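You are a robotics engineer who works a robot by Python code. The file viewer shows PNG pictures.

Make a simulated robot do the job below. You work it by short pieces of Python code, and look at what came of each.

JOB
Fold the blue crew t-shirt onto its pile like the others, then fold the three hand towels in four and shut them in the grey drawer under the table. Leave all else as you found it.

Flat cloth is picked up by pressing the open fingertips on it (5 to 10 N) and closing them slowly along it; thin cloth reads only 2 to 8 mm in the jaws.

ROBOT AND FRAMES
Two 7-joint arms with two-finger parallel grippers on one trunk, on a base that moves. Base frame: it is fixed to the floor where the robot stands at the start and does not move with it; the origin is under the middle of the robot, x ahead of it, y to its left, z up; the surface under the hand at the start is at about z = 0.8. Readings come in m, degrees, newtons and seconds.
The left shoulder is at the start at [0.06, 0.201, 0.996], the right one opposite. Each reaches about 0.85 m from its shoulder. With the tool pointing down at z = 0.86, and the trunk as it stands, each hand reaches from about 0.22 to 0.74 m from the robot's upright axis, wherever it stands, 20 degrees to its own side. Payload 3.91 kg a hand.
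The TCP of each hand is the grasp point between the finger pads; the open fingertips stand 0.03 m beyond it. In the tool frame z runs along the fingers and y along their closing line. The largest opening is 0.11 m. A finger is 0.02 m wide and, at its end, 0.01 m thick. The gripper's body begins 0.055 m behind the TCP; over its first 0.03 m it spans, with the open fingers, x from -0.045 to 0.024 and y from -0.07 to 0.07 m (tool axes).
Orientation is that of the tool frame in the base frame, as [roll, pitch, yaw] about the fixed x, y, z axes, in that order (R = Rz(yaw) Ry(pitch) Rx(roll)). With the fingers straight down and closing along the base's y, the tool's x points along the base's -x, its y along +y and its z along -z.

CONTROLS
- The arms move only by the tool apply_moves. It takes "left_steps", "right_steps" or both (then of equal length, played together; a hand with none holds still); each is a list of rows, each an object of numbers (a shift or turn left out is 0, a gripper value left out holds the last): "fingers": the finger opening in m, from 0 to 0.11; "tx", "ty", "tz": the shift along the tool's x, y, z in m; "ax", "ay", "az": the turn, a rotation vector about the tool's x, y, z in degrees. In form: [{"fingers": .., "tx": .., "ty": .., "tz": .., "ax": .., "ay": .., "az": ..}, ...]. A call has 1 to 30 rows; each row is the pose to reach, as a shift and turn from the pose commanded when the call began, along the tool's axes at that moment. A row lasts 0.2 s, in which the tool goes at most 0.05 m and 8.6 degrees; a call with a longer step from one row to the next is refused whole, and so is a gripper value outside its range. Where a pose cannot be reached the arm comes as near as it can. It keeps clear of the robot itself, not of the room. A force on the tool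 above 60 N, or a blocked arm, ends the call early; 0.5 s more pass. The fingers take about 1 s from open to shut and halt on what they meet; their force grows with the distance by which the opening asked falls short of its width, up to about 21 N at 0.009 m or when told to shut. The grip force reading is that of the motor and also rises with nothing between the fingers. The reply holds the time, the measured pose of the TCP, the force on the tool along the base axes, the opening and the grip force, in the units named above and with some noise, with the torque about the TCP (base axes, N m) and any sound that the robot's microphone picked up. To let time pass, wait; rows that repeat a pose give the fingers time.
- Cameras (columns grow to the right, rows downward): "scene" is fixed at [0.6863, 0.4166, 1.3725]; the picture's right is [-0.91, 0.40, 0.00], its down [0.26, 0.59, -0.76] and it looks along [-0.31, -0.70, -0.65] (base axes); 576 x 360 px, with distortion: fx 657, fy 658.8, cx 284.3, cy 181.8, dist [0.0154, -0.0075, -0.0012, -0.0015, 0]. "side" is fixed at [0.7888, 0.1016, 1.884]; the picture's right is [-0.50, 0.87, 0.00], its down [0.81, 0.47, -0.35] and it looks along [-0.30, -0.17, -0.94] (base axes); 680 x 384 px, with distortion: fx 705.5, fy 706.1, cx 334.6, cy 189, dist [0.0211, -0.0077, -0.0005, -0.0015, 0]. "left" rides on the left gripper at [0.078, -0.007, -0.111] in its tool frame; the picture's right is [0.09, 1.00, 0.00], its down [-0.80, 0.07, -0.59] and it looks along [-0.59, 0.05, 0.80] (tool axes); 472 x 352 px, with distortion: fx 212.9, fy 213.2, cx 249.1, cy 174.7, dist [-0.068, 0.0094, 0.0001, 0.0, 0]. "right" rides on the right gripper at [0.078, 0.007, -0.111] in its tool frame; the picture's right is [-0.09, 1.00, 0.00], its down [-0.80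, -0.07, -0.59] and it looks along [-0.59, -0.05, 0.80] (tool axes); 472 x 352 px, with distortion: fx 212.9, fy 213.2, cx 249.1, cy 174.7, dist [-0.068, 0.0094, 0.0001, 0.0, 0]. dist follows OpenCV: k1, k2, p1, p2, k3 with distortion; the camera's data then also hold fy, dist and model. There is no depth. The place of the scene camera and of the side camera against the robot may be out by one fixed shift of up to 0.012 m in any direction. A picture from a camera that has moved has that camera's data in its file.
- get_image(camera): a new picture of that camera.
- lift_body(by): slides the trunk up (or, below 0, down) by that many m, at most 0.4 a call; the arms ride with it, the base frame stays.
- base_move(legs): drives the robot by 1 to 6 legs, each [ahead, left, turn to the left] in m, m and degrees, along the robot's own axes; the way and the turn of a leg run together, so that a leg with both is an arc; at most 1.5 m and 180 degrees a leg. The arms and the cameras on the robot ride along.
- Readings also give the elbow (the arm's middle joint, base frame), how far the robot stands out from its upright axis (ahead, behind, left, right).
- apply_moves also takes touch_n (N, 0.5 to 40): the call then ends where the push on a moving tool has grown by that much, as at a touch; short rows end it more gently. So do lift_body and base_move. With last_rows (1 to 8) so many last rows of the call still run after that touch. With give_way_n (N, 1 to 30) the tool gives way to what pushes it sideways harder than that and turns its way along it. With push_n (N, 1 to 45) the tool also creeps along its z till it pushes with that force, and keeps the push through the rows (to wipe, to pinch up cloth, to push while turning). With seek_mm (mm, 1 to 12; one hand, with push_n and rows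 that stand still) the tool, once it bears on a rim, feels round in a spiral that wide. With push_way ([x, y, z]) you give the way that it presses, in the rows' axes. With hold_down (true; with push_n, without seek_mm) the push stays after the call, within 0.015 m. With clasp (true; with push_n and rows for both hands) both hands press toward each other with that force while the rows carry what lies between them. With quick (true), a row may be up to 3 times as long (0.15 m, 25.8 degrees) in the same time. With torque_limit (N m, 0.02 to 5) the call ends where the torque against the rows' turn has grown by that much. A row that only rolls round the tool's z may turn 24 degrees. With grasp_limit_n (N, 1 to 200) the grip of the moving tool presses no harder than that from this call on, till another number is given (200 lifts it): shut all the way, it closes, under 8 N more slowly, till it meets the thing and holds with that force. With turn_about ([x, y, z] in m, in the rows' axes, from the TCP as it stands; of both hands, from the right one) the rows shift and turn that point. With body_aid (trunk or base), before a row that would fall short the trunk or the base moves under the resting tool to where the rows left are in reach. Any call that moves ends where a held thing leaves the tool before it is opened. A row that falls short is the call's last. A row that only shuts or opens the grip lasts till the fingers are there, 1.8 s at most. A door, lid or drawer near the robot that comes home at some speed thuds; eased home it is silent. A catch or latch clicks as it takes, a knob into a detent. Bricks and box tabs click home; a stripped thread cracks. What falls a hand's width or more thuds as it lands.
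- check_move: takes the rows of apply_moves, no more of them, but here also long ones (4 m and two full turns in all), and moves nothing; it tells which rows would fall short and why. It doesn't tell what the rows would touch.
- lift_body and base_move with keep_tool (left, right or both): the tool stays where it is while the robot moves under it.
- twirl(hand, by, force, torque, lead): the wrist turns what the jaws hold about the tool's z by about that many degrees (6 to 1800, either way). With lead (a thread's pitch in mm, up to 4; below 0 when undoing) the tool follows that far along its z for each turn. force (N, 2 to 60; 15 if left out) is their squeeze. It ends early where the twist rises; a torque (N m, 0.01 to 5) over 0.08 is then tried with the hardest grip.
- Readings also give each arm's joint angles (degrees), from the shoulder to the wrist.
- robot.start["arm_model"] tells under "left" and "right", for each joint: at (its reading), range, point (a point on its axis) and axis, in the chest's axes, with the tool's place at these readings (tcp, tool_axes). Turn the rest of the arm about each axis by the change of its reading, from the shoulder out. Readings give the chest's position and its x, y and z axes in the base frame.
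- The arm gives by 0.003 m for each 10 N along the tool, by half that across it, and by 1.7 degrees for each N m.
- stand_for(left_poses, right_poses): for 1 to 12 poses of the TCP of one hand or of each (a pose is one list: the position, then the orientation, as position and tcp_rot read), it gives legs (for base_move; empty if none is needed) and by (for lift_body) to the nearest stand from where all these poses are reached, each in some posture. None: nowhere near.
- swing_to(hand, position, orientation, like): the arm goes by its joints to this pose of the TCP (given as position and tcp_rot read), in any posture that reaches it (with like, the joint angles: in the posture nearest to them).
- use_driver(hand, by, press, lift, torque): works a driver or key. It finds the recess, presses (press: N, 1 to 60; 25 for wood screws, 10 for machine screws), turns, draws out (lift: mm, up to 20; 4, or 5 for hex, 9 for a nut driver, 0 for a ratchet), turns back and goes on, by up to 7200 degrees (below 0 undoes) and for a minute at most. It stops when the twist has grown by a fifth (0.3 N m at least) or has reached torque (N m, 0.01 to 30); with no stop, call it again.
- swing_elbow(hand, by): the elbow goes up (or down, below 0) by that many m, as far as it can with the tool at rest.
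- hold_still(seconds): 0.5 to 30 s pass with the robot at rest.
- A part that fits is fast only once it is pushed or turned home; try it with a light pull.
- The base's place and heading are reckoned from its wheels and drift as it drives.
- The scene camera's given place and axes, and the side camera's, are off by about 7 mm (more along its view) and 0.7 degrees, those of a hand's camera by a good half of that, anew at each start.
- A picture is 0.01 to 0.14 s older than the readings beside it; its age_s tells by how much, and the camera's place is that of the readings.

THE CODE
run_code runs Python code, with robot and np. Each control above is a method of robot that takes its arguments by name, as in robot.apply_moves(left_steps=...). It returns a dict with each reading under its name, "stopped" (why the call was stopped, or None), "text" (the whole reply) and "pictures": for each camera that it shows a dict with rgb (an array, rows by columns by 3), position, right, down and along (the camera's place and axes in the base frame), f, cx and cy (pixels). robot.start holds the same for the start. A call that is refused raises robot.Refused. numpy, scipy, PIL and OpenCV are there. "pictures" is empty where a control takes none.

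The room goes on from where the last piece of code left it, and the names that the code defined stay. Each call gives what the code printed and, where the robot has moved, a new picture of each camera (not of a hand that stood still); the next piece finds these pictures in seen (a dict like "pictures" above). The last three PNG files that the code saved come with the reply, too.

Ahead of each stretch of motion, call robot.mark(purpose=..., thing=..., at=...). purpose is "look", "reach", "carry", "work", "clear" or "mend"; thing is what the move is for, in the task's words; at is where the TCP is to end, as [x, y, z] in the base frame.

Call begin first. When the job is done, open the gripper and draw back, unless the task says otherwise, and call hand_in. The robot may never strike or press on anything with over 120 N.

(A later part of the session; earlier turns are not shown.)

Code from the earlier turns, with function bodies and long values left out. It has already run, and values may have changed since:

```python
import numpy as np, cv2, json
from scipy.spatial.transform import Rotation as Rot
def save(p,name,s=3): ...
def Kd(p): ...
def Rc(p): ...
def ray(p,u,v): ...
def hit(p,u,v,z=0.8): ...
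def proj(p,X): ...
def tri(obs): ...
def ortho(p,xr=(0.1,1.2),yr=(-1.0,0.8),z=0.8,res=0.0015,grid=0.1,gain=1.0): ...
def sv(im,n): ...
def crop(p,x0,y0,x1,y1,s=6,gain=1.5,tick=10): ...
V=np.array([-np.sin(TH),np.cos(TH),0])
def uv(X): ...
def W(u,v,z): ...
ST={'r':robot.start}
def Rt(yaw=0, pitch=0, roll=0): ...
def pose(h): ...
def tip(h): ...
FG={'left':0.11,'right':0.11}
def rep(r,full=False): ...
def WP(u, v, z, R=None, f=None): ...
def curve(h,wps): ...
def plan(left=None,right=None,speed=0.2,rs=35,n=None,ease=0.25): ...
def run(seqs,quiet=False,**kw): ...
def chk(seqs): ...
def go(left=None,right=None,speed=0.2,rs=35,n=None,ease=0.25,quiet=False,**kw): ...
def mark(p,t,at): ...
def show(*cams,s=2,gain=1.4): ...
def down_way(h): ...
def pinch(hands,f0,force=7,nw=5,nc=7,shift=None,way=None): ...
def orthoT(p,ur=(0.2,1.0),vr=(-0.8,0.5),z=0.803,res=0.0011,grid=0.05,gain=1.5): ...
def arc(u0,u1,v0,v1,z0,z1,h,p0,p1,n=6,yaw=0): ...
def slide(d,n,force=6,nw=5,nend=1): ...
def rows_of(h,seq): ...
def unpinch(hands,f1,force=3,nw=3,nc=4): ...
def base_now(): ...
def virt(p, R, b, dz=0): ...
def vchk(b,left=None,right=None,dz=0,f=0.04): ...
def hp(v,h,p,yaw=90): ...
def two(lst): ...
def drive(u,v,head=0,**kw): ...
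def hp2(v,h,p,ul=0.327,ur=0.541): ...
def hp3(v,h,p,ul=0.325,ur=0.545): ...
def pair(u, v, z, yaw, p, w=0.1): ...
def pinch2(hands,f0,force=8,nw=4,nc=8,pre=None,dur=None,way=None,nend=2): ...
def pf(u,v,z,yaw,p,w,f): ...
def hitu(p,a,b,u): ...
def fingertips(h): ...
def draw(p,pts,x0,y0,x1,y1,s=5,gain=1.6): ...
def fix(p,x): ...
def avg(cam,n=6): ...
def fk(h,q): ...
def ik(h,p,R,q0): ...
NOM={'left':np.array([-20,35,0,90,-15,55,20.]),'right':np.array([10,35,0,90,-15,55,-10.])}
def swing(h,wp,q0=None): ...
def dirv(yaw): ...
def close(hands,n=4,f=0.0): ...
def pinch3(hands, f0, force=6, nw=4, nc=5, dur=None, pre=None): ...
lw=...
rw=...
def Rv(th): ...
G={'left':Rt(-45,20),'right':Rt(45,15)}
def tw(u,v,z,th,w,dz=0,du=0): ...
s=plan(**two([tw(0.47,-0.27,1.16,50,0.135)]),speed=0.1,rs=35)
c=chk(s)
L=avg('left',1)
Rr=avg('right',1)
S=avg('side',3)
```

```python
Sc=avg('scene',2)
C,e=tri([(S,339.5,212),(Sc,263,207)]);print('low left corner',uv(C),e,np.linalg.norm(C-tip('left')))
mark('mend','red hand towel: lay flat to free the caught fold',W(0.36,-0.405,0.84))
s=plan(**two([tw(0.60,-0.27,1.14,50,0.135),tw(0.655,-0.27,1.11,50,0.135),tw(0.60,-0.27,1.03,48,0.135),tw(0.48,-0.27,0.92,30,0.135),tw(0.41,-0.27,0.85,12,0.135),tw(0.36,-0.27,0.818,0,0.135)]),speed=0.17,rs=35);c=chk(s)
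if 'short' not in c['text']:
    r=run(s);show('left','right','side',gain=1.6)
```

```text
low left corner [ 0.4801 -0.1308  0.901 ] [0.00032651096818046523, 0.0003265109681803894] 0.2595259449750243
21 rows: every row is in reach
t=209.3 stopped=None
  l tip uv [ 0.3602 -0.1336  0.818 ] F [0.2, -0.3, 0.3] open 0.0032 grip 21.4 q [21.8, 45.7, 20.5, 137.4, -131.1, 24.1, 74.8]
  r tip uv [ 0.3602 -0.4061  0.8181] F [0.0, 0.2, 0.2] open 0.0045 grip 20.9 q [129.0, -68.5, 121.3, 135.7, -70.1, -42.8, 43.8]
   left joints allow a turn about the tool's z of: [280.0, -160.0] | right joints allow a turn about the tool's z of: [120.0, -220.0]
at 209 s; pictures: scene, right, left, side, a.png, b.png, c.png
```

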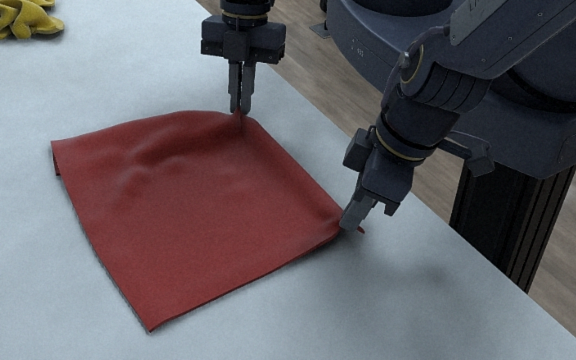

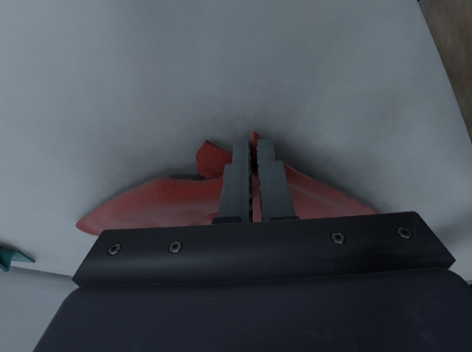

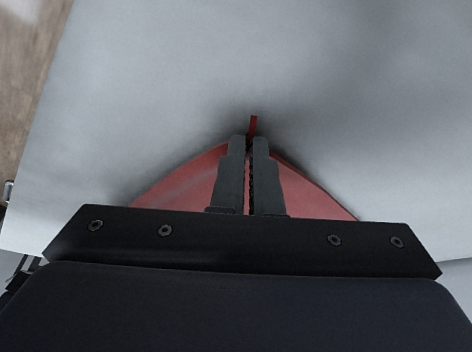

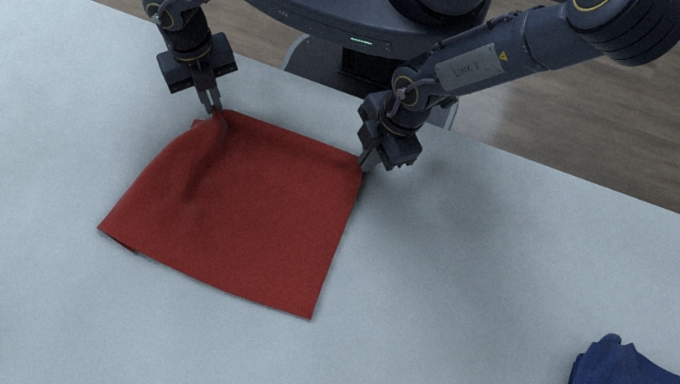

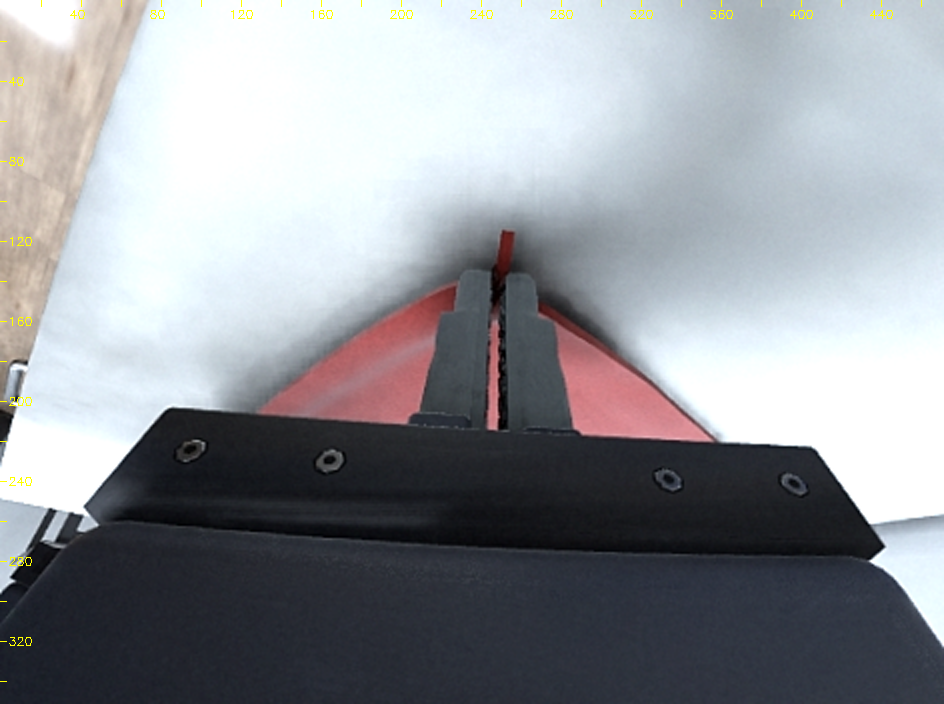

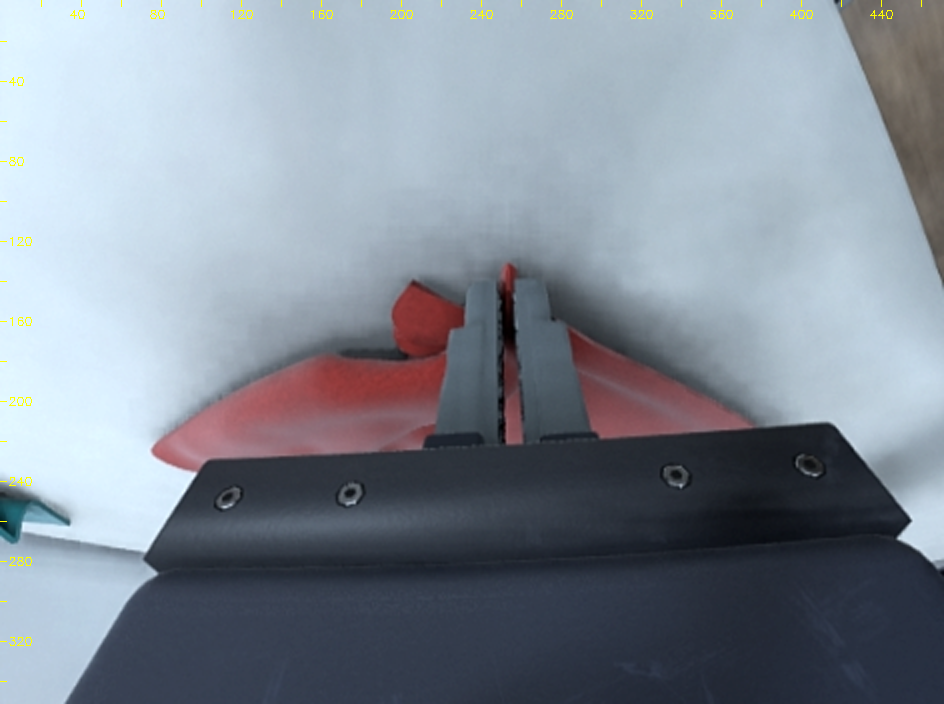

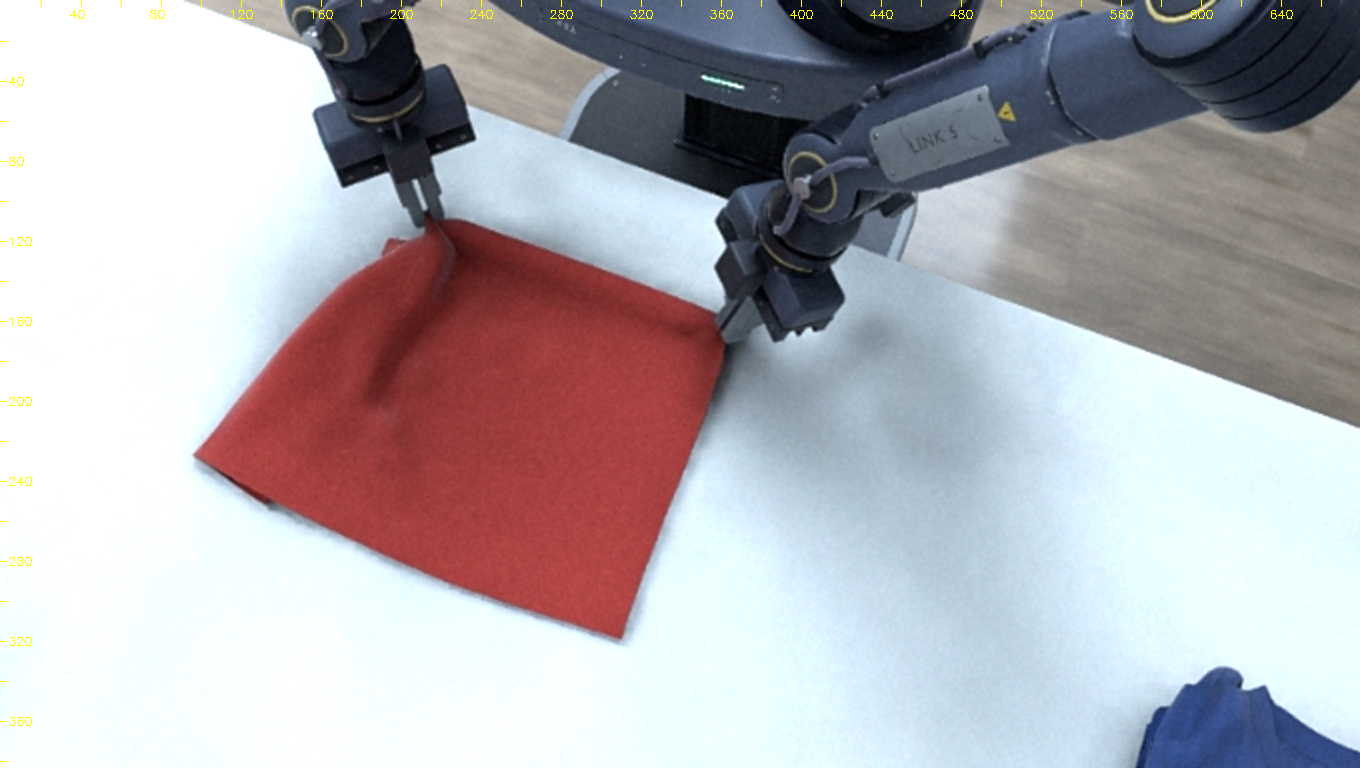

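```python
mark('mend','red hand towel: let go of the caught corner',W(0.35,-0.44,0.89))
s=plan(right=[WP(0.358,-0.409,0.82,Rt(45,15),0.04),WP(0.345,-0.425,0.86,Rt(42,12),0.045)],speed=0.1);c=chk(s)
if 'short' not in c['text']:
    r=run(s);S=avg('side');Sc=avg('scene');Rr=avg('right')
    sv(crop(Rr,80,60,420,240,4,2.0),'a.png');sv(crop(S,80,70,300,280,5,2.0),'b.png');sv(crop(Sc,30,70,300,230,5,2.0),'c.png')
```

```text
5 rows: every row is in reach
t=210.8 stopped=None
  l tip uv [ 0.3603 -0.134   0.8181] F [-0.6, -0.4, 0.2] open 0.003 grip 21.5 q [21.8, 45.9, 20.5, 137.2, -131.2, 24.2, 74.8]
  r tip uv [ 0.3443 -0.4249  0.8605] F [-0.3, -0.1, -0.3] open 0.0435 grip 0.1 q [122.0, -62.7, 111.2, 138.8, -86.0, -42.6, 57.3]
   right joints allow a turn about the tool's z of: [110.0, -230.0]
at 211 s; pictures: scene, right, side, a.png, b.png, c.png
```

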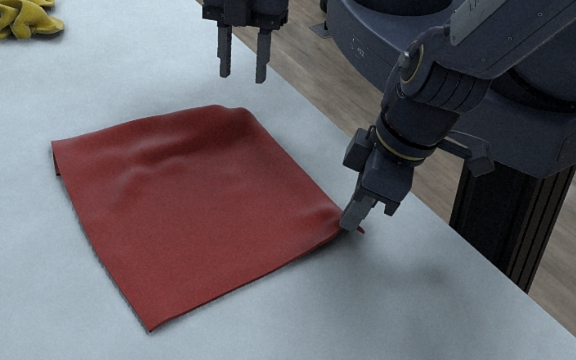

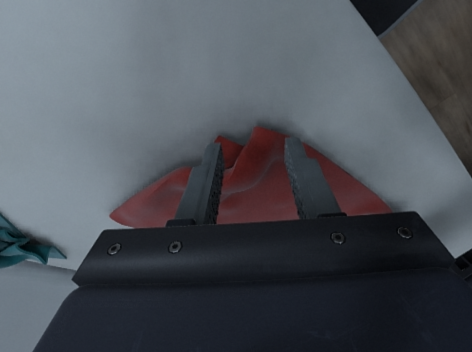

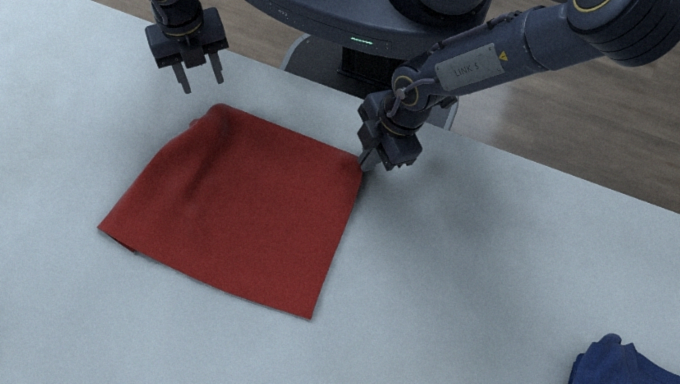

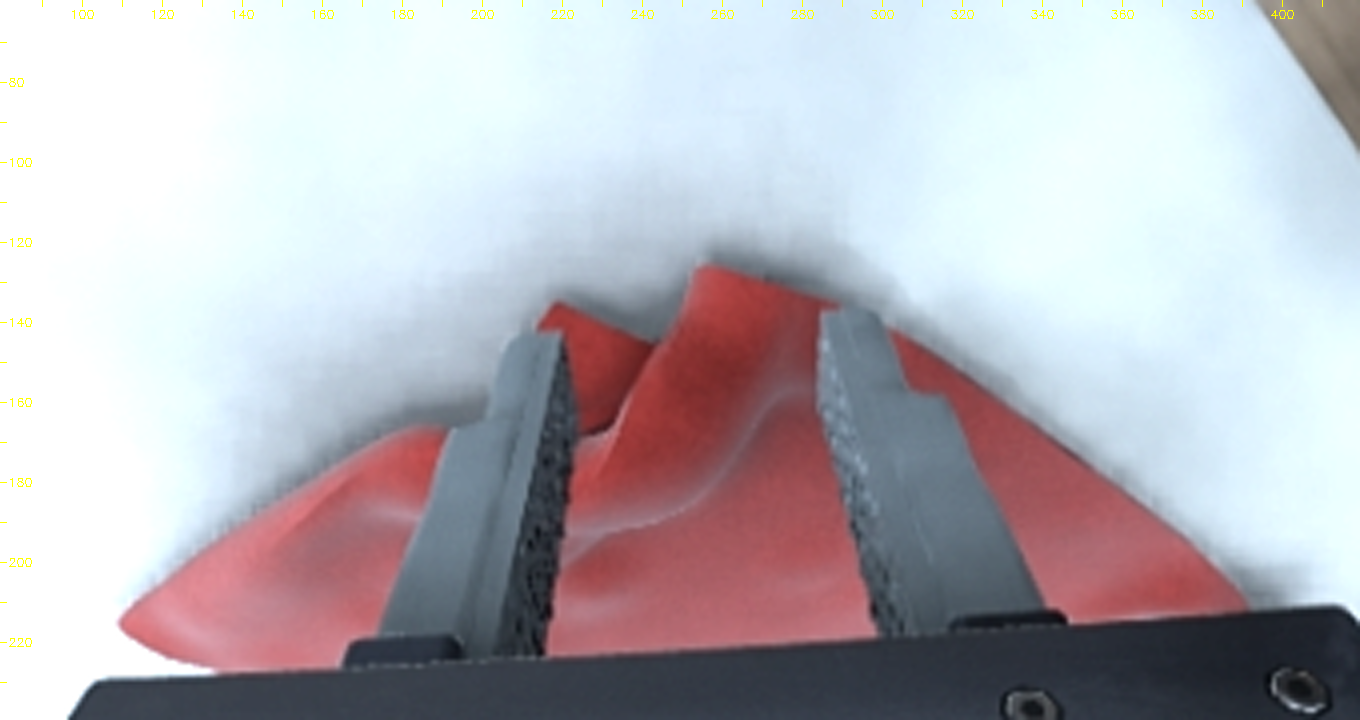

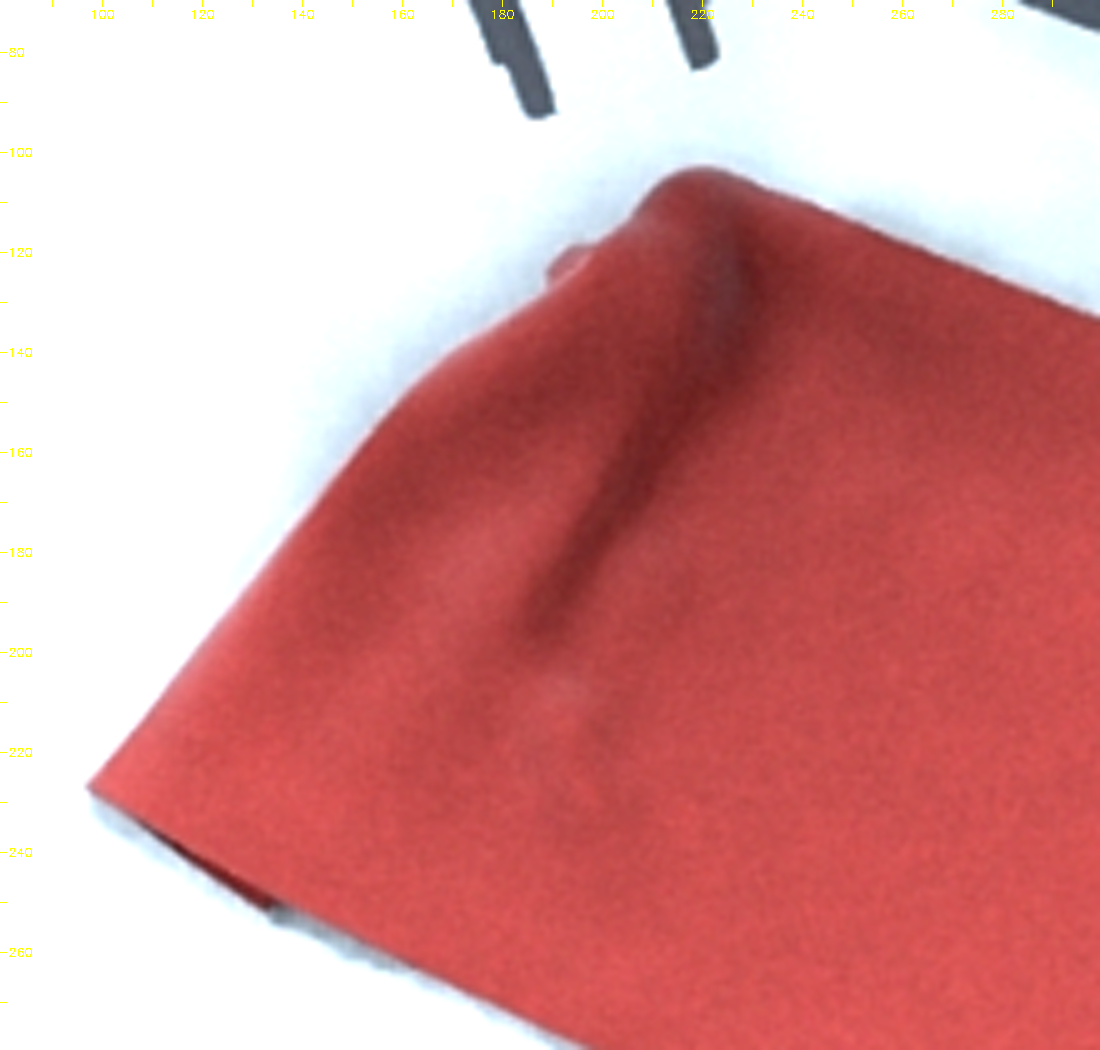

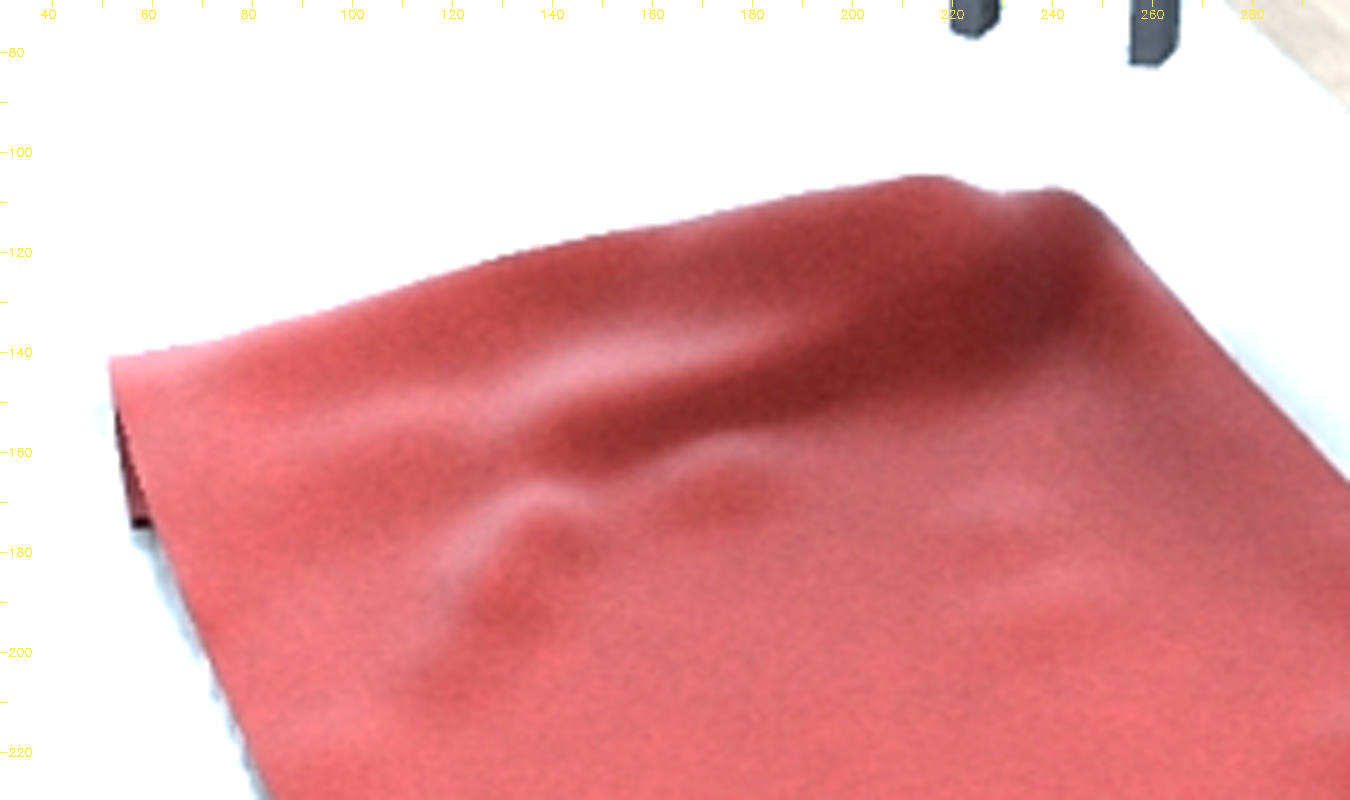

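```python
T,e=tri([(Rr,219,134.5),(S,195,119)]);print(uv(T),e)
T2,e=tri([(Rr,256,125.5),(S,219,103)]);print(uv(T2),e)
mark('mend','red hand towel: true corner',W(0.385,-0.49,0.87))
wp=WP(0.385,-0.485,0.855,Rt(85,35))
q,e=ik('right',wp[0]-0.03*wp[1][:,2],wp[1],NOM['right']);print(q.round(),e)
q1=np.array(ST['r']['right_joint angles'])
for k in np.linspace(0,1,6):print('   ',uv(fk('right',q1+(q-q1)*k)[0]))
s=plan(right=[wp],speed=0.15);c=chk(s)
```

```text
[ 0.3873 -0.4303  0.8049] [0.0006547377231260163, 0.0006547377231260783]
[ 0.3497 -0.4065  0.8117] [0.0032951500224728714, 0.0032951500224729317]
[  34.   36.    6.  118.   21.   33. -132.] 0.004427128057441329
    [ 0.3383 -0.4285  0.8908]
    [ 0.4645 -0.4705  1.0588]
    [ 0.4776 -0.5622  1.1523]
    [ 0.4609 -0.6221  1.0967]
    [ 0.4338 -0.5873  0.9757]
    [ 0.3835 -0.5021  0.8796]
8 rows: right hand would fall short: row 3, 4, 5, 6, 7, 8 (row 3: joint 1, 2 at its end (1 is at the shoulder); short by 0.005 m and 2.0 degrees; another posture of the arm reaches the last pose; with body_aid the robot looks for a place from which the rows are in reach)
at 211 s; pictures: scene, side
```

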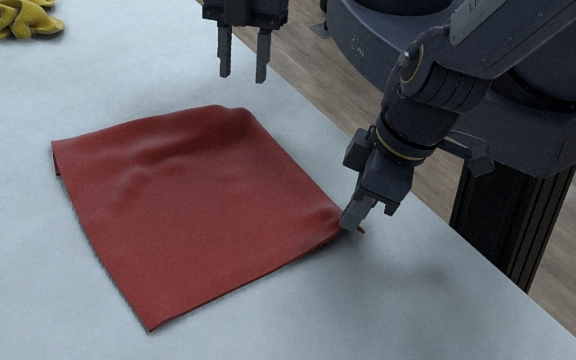

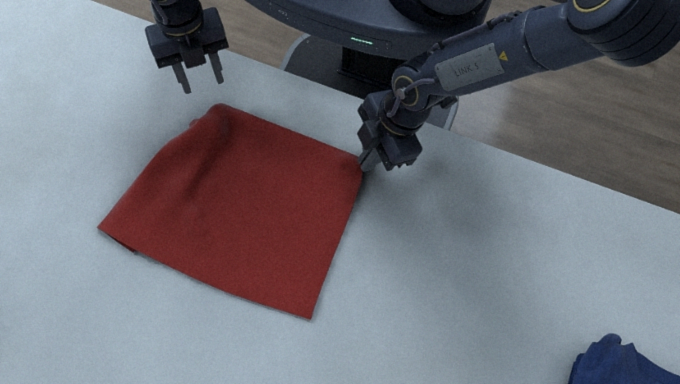

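```python
try:
    r=swing('right',WP(0.385,-0.495,0.865,Rt(85,35)))
    Rr=avg('right');sv(crop(Rr,100,40,420,240,4,2.0),'a.png')
except robot.Refused as e: print(e)
```

```text
like [  34.   34.    5.  117.   21.   36. -132.] 0.004096798428553864
t=216.1 stopped=None
  l tip uv [ 0.3603 -0.1348  0.8182] F [-0.2, -0.3, 0.2] open 0.003 grip 20.9 q [21.8, 45.9, 20.5, 137.3, -131.2, 24.2, 74.8]
  r tip uv [ 0.3844 -0.4954  0.8649] F [0.0, -0.1, -0.1] open 0.0435 grip 0.0 q [35.2, 33.5, 6.7, 117.7, 18.9, 34.9, -130.8]
at 216 s; pictures: scene, right, side, a.png
```

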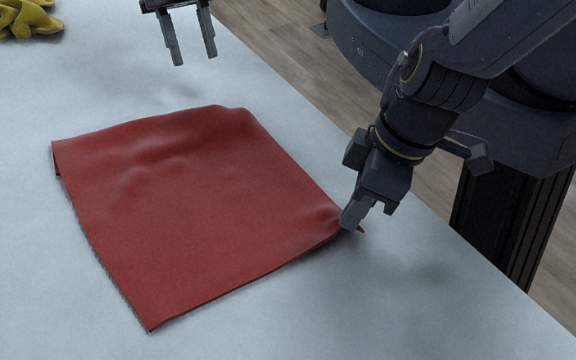

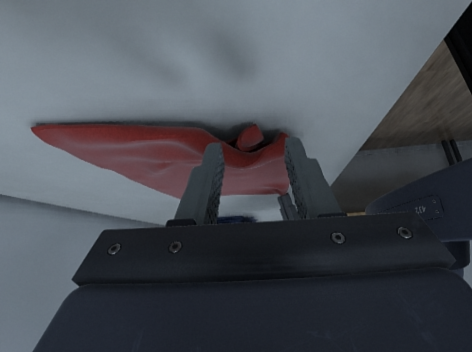

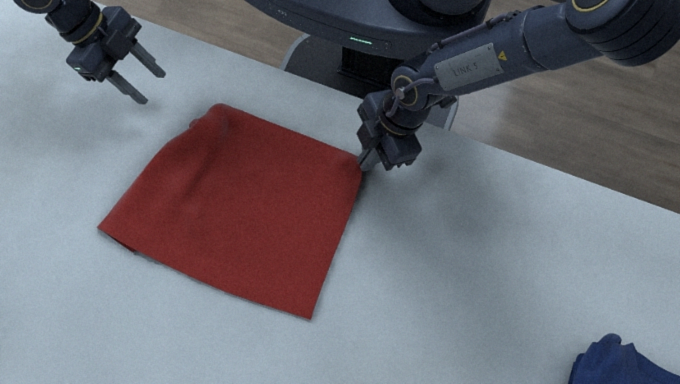

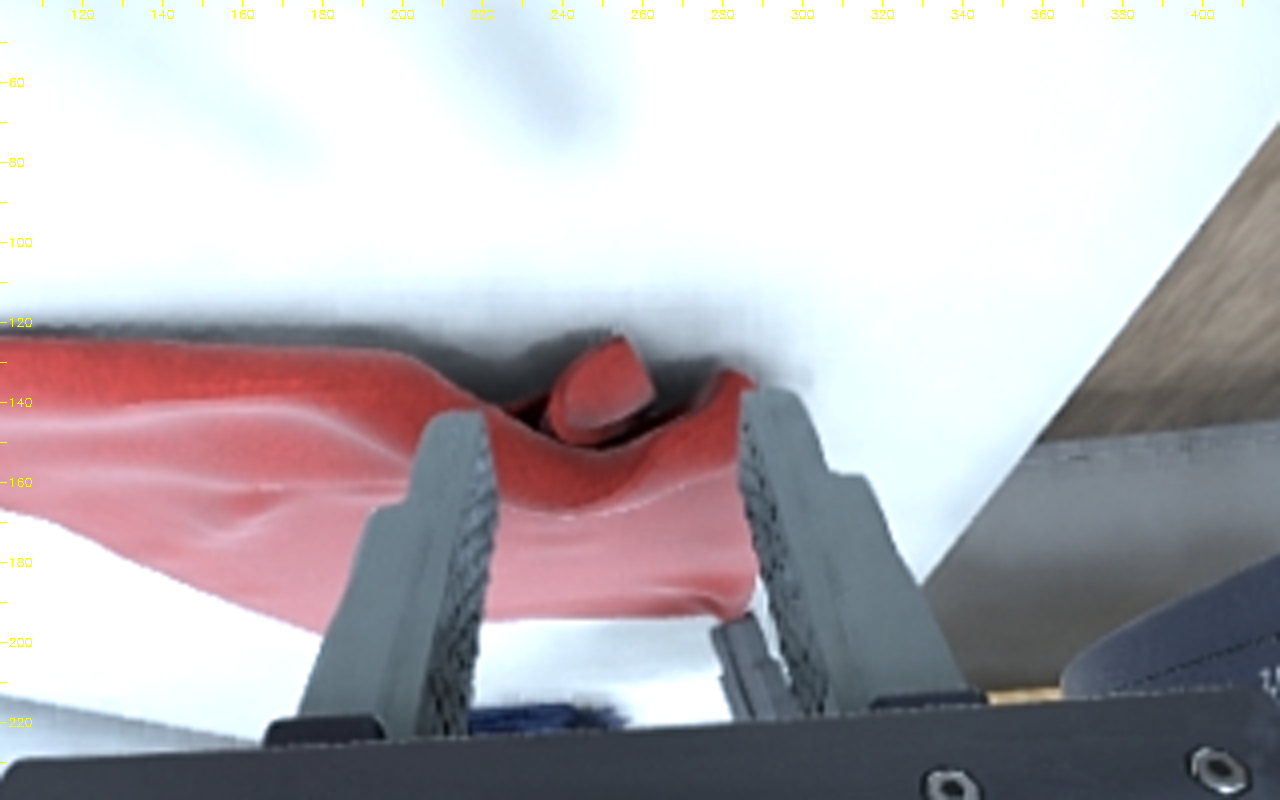

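```python
mark('mend','red hand towel: uncover the corner',W(0.36,-0.06,0.85))
s=plan(left=[WP(0.365,-0.06,0.822,Rt(-50,18))],speed=0.1);c=chk(s)
if 'short' not in c['text']:
    r=run(s);S=avg('side');Sc=avg('scene');Rr=avg('right')
    sv(crop(Rr,100,60,420,220,4,2.0),'a.png');sv(crop(S,100,70,400,340,4,2.0),'b.png')
```

```text
5 rows: every row is in reach
t=217.6 stopped=None
  l tip uv [ 0.3651 -0.0599  0.8219] F [-0.3, -0.5, 0.2] open 0.0032 grip 21.2 q [21.5, 36.6, 3.6, 133.7, -132.0, 5.2, 60.2]
  r tip uv [ 0.3845 -0.4951  0.8651] F [-0.1, -0.1, -0.1] open 0.0435 grip 0.1 q [35.2, 33.5, 6.7, 117.7, 18.9, 34.9, -130.8]
   left joints allow a turn about the tool's z of: [260.0, -150.0]
at 218 s; pictures: scene, left, side, a.png, b.png
```

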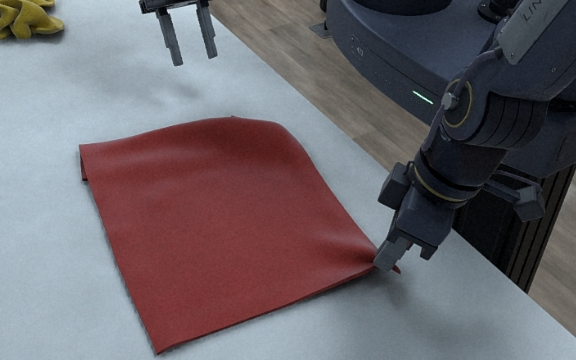

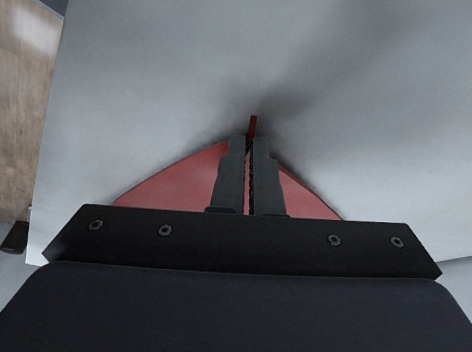

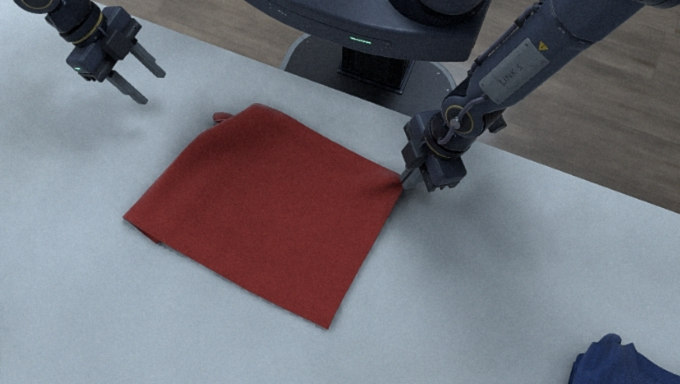

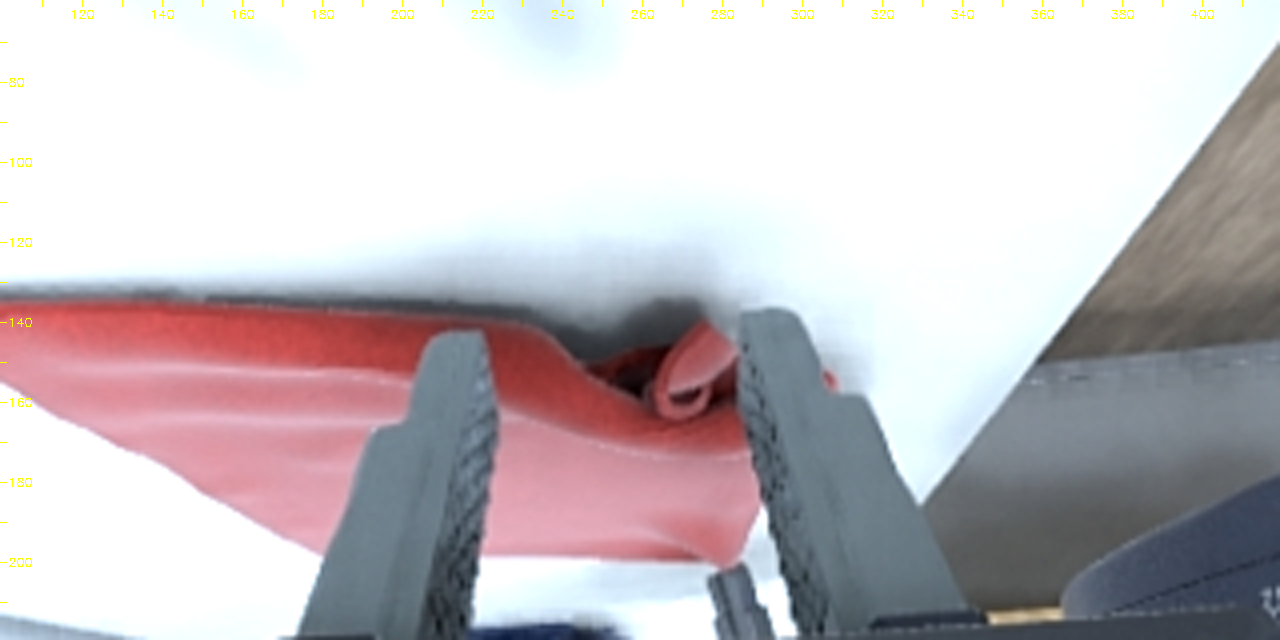

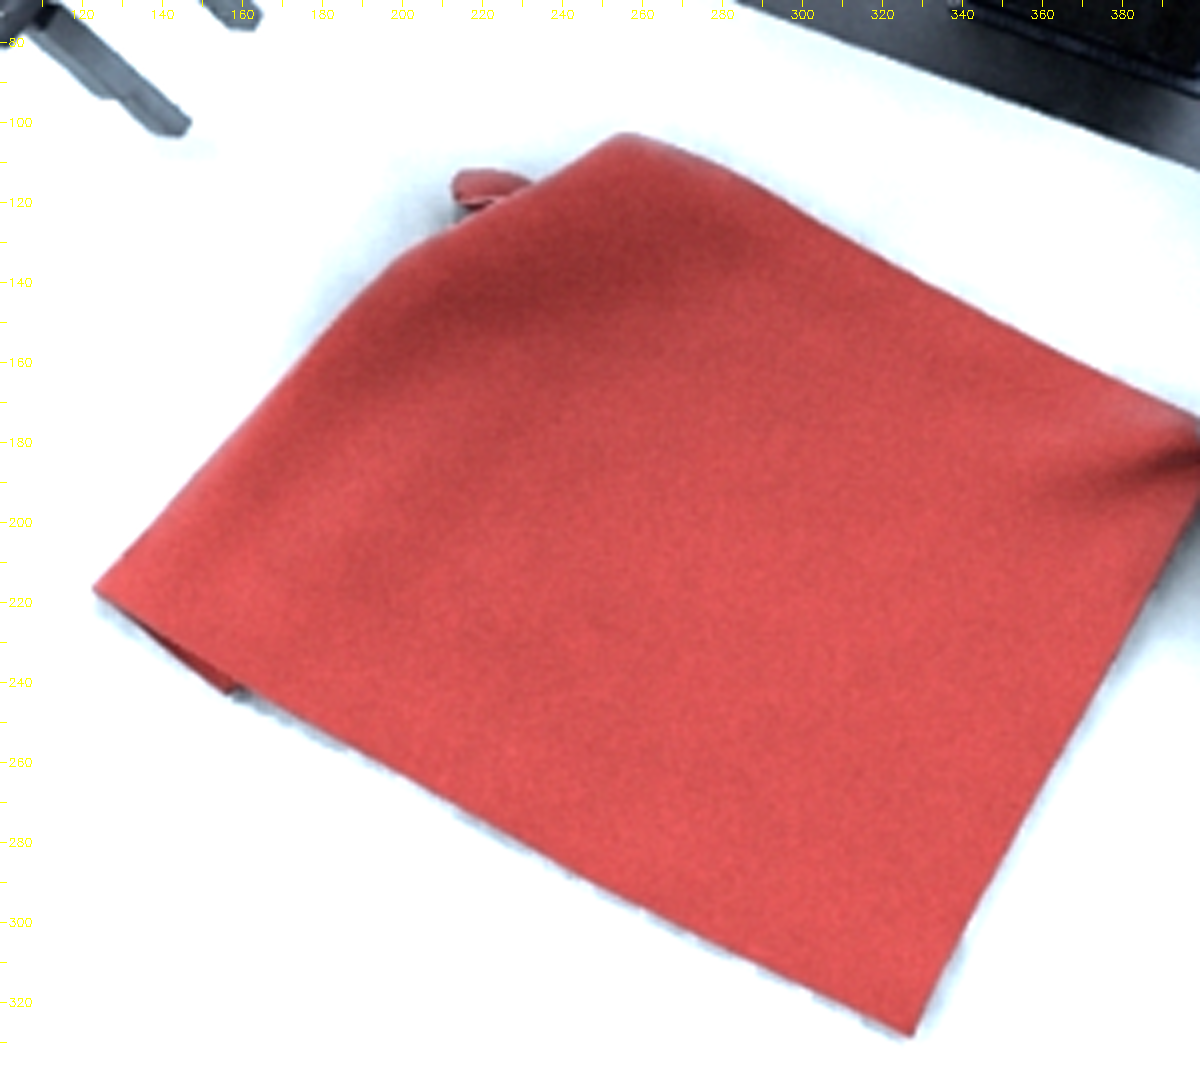

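```python
for a,b in[((275,139),(216,114)),((267,156),(214,118)),((270,164),(226,120))]:
    X,e=tri([(Rr,*a),(S,*b)]);print(uv(X),e[0])
mark('mend','red hand towel: true corner',W(0.36,-0.42,0.84))
r=go(right=[WP(0.366,-0.435,0.828,Rt(80,40),0.04)],speed=0.1)
Rr=avg('right');S=avg('side');sv(crop(Rr,160,80,360,230,6,2.2),'a.png');sv(crop(S,160,70,290,160,8,2.0),'b.png')
```

```text
[ 0.366  -0.4     0.8109] 0.0018158285349930787
[ 0.3795 -0.3932  0.829 ] 0.003394624129995393
[ 0.377  -0.3723  0.8322] 0.0029581239628240458
t=219.0 stopped=None
  l tip uv [ 0.3648 -0.06    0.8218] F [-0.3, -0.5, 0.2] open 0.0032 grip 21.1 q [21.5, 36.7, 3.7, 133.7, -132.1, 5.3, 60.3]
  r tip uv [ 0.3661 -0.4343  0.8284] F [0.1, -0.2, -0.1] open 0.0405 grip 0.1 q [43.0, 43.6, 17.0, 125.0, 27.8, 18.7, -137.5]
   right joints allow a turn about the tool's z of: [350.0, -120.0]
at 219 s; pictures: scene, right, side, a.png, b.png
```

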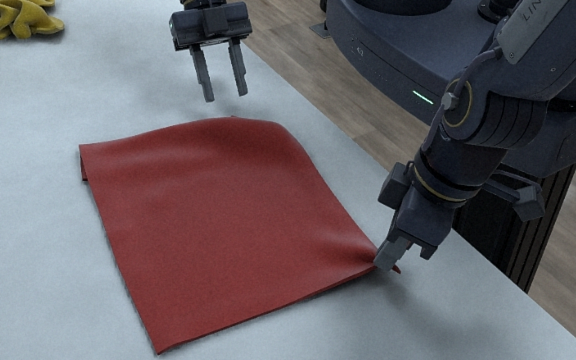

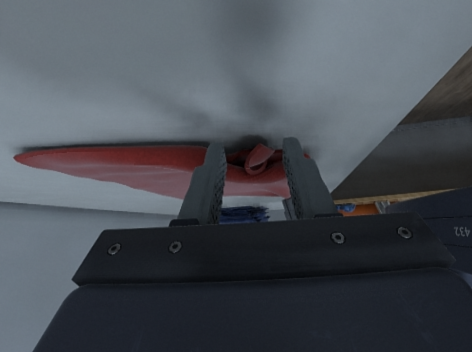

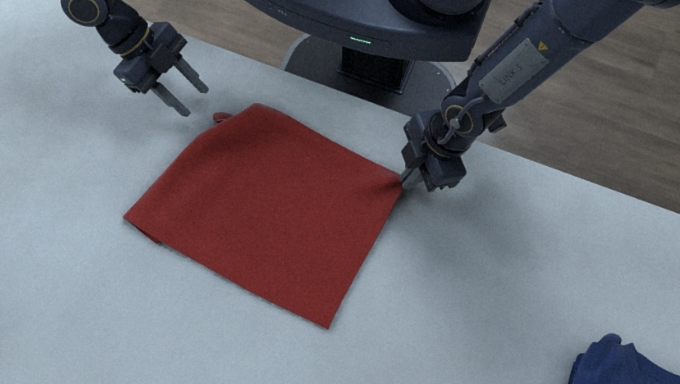

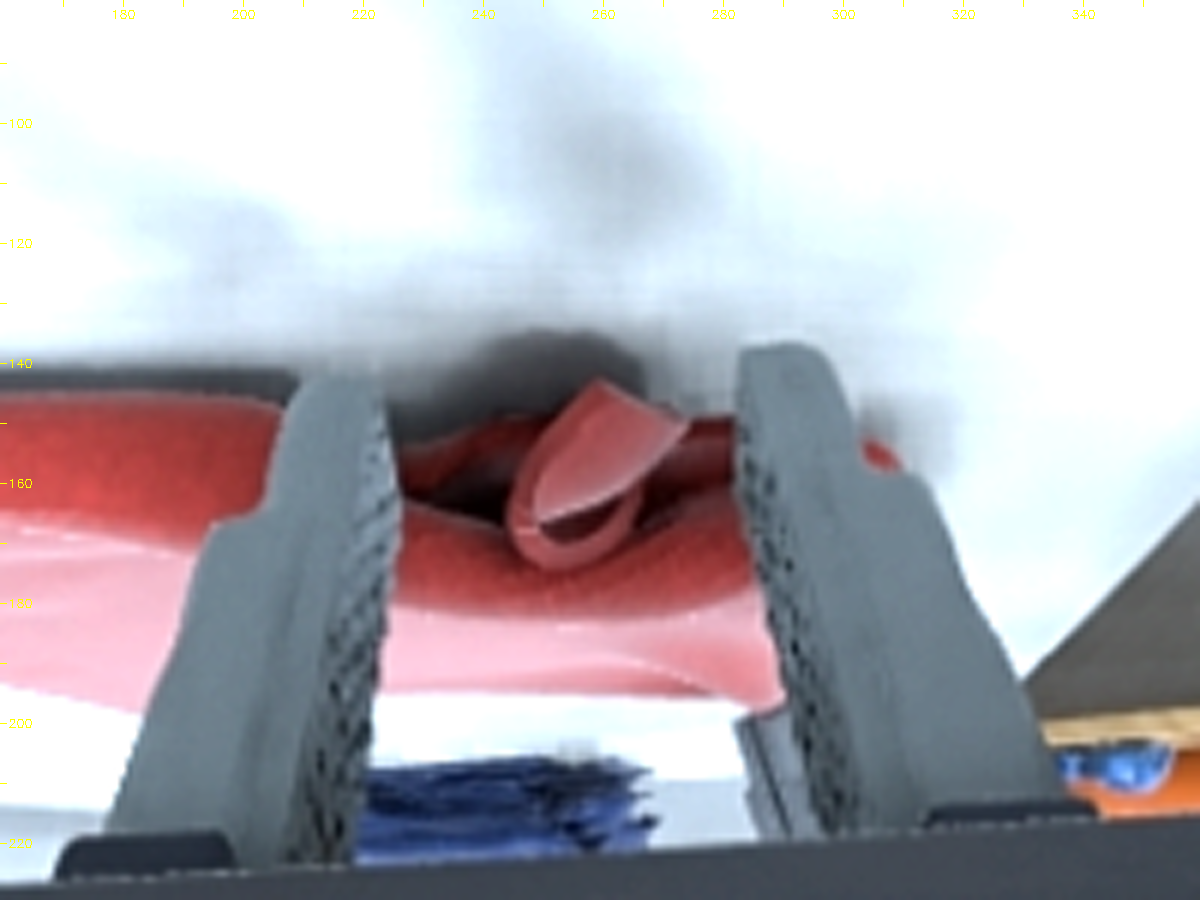

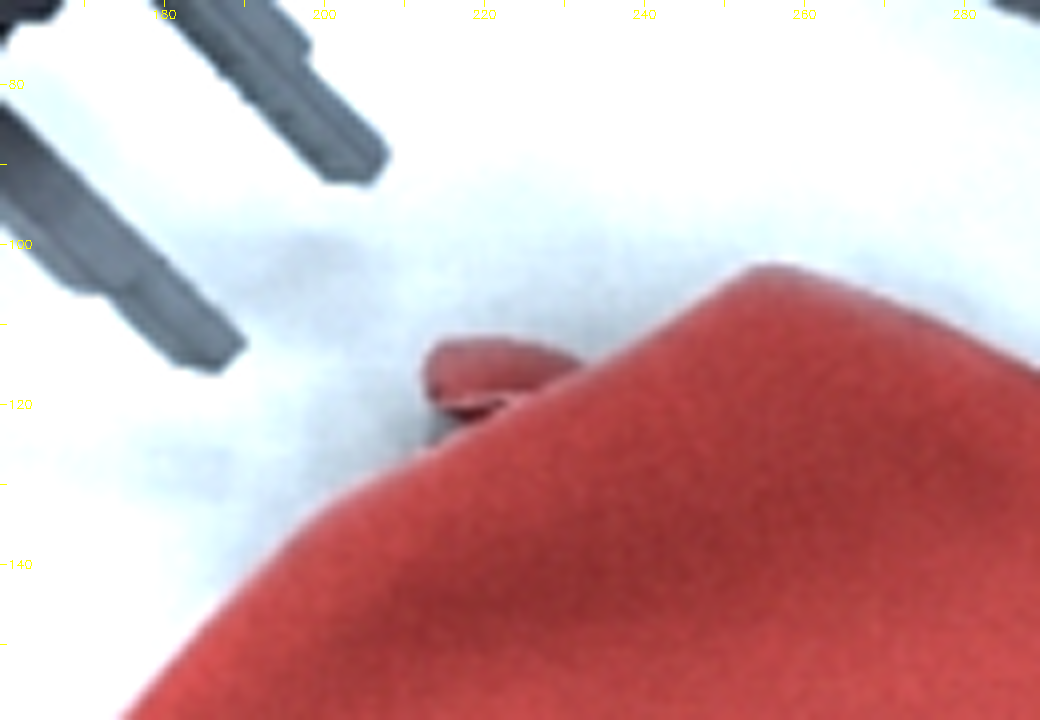

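```python
r=go(right=[WP(0.366,-0.408,0.817,Rt(78,42),0.035),WP(0.369,-0.391,0.8135,Rt(78,42),0.034)],speed=0.06,quiet=True)
def shut(h):
    FG[h]=1e-4;return rep(robot.apply_moves(**{h+'_steps':[dict(fingers=0.0)]}))
r=shut('right')
Rr=avg('right');sv(crop(Rr,160,80,360,230,5,2.2),'a.png')
r=go(right=[WP(0.367,-0.42,0.825,Rt(76,40)),WP(0.365,-0.455,0.85,Rt(70,32))],speed=0.1)
Rr=avg('right');S=avg('side');sv(crop(Rr,120,60,400,230,4,2.2),'b.png');sv(crop(S,100,40,420,340,3,2.0),'c.png')
```

```text
t=221.6 stopped=None
  l tip uv [ 0.3648 -0.0598  0.8218] F [-0.2, -0.4, 0.3] open 0.0032 grip 21.2 q [21.5, 36.7, 3.7, 133.7, -132.1, 5.3, 60.3]
  r tip uv [ 0.3692 -0.3915  0.8132] F [-0.1, -0.2, -0.3] open 0.0035 grip 21.0 q [44.8, 51.7, 23.9, 126.5, 30.2, 8.5, -138.7]
   right joints allow a turn about the tool's z of: [350.0, -130.0]
t=223.2 stopped=None
  l tip uv [ 0.3649 -0.0599  0.8218] F [-0.3, -0.7, 0.2] open 0.0032 grip 21.0 q [21.3, 36.6, 3.5, 133.7, -132.0, 5.2, 60.2]
  r tip uv [ 0.365  -0.4548  0.8498] F [0.0, 0.1, -0.3] open 0.0035 grip 20.6 q [36.4, 34.0, 12.7, 131.3, 34.0, 12.0, -130.8]
   right joints allow a turn about the tool's z of: [340.0, -140.0]
at 223 s; pictures: scene, right, side, a.png, b.png, c.png
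```

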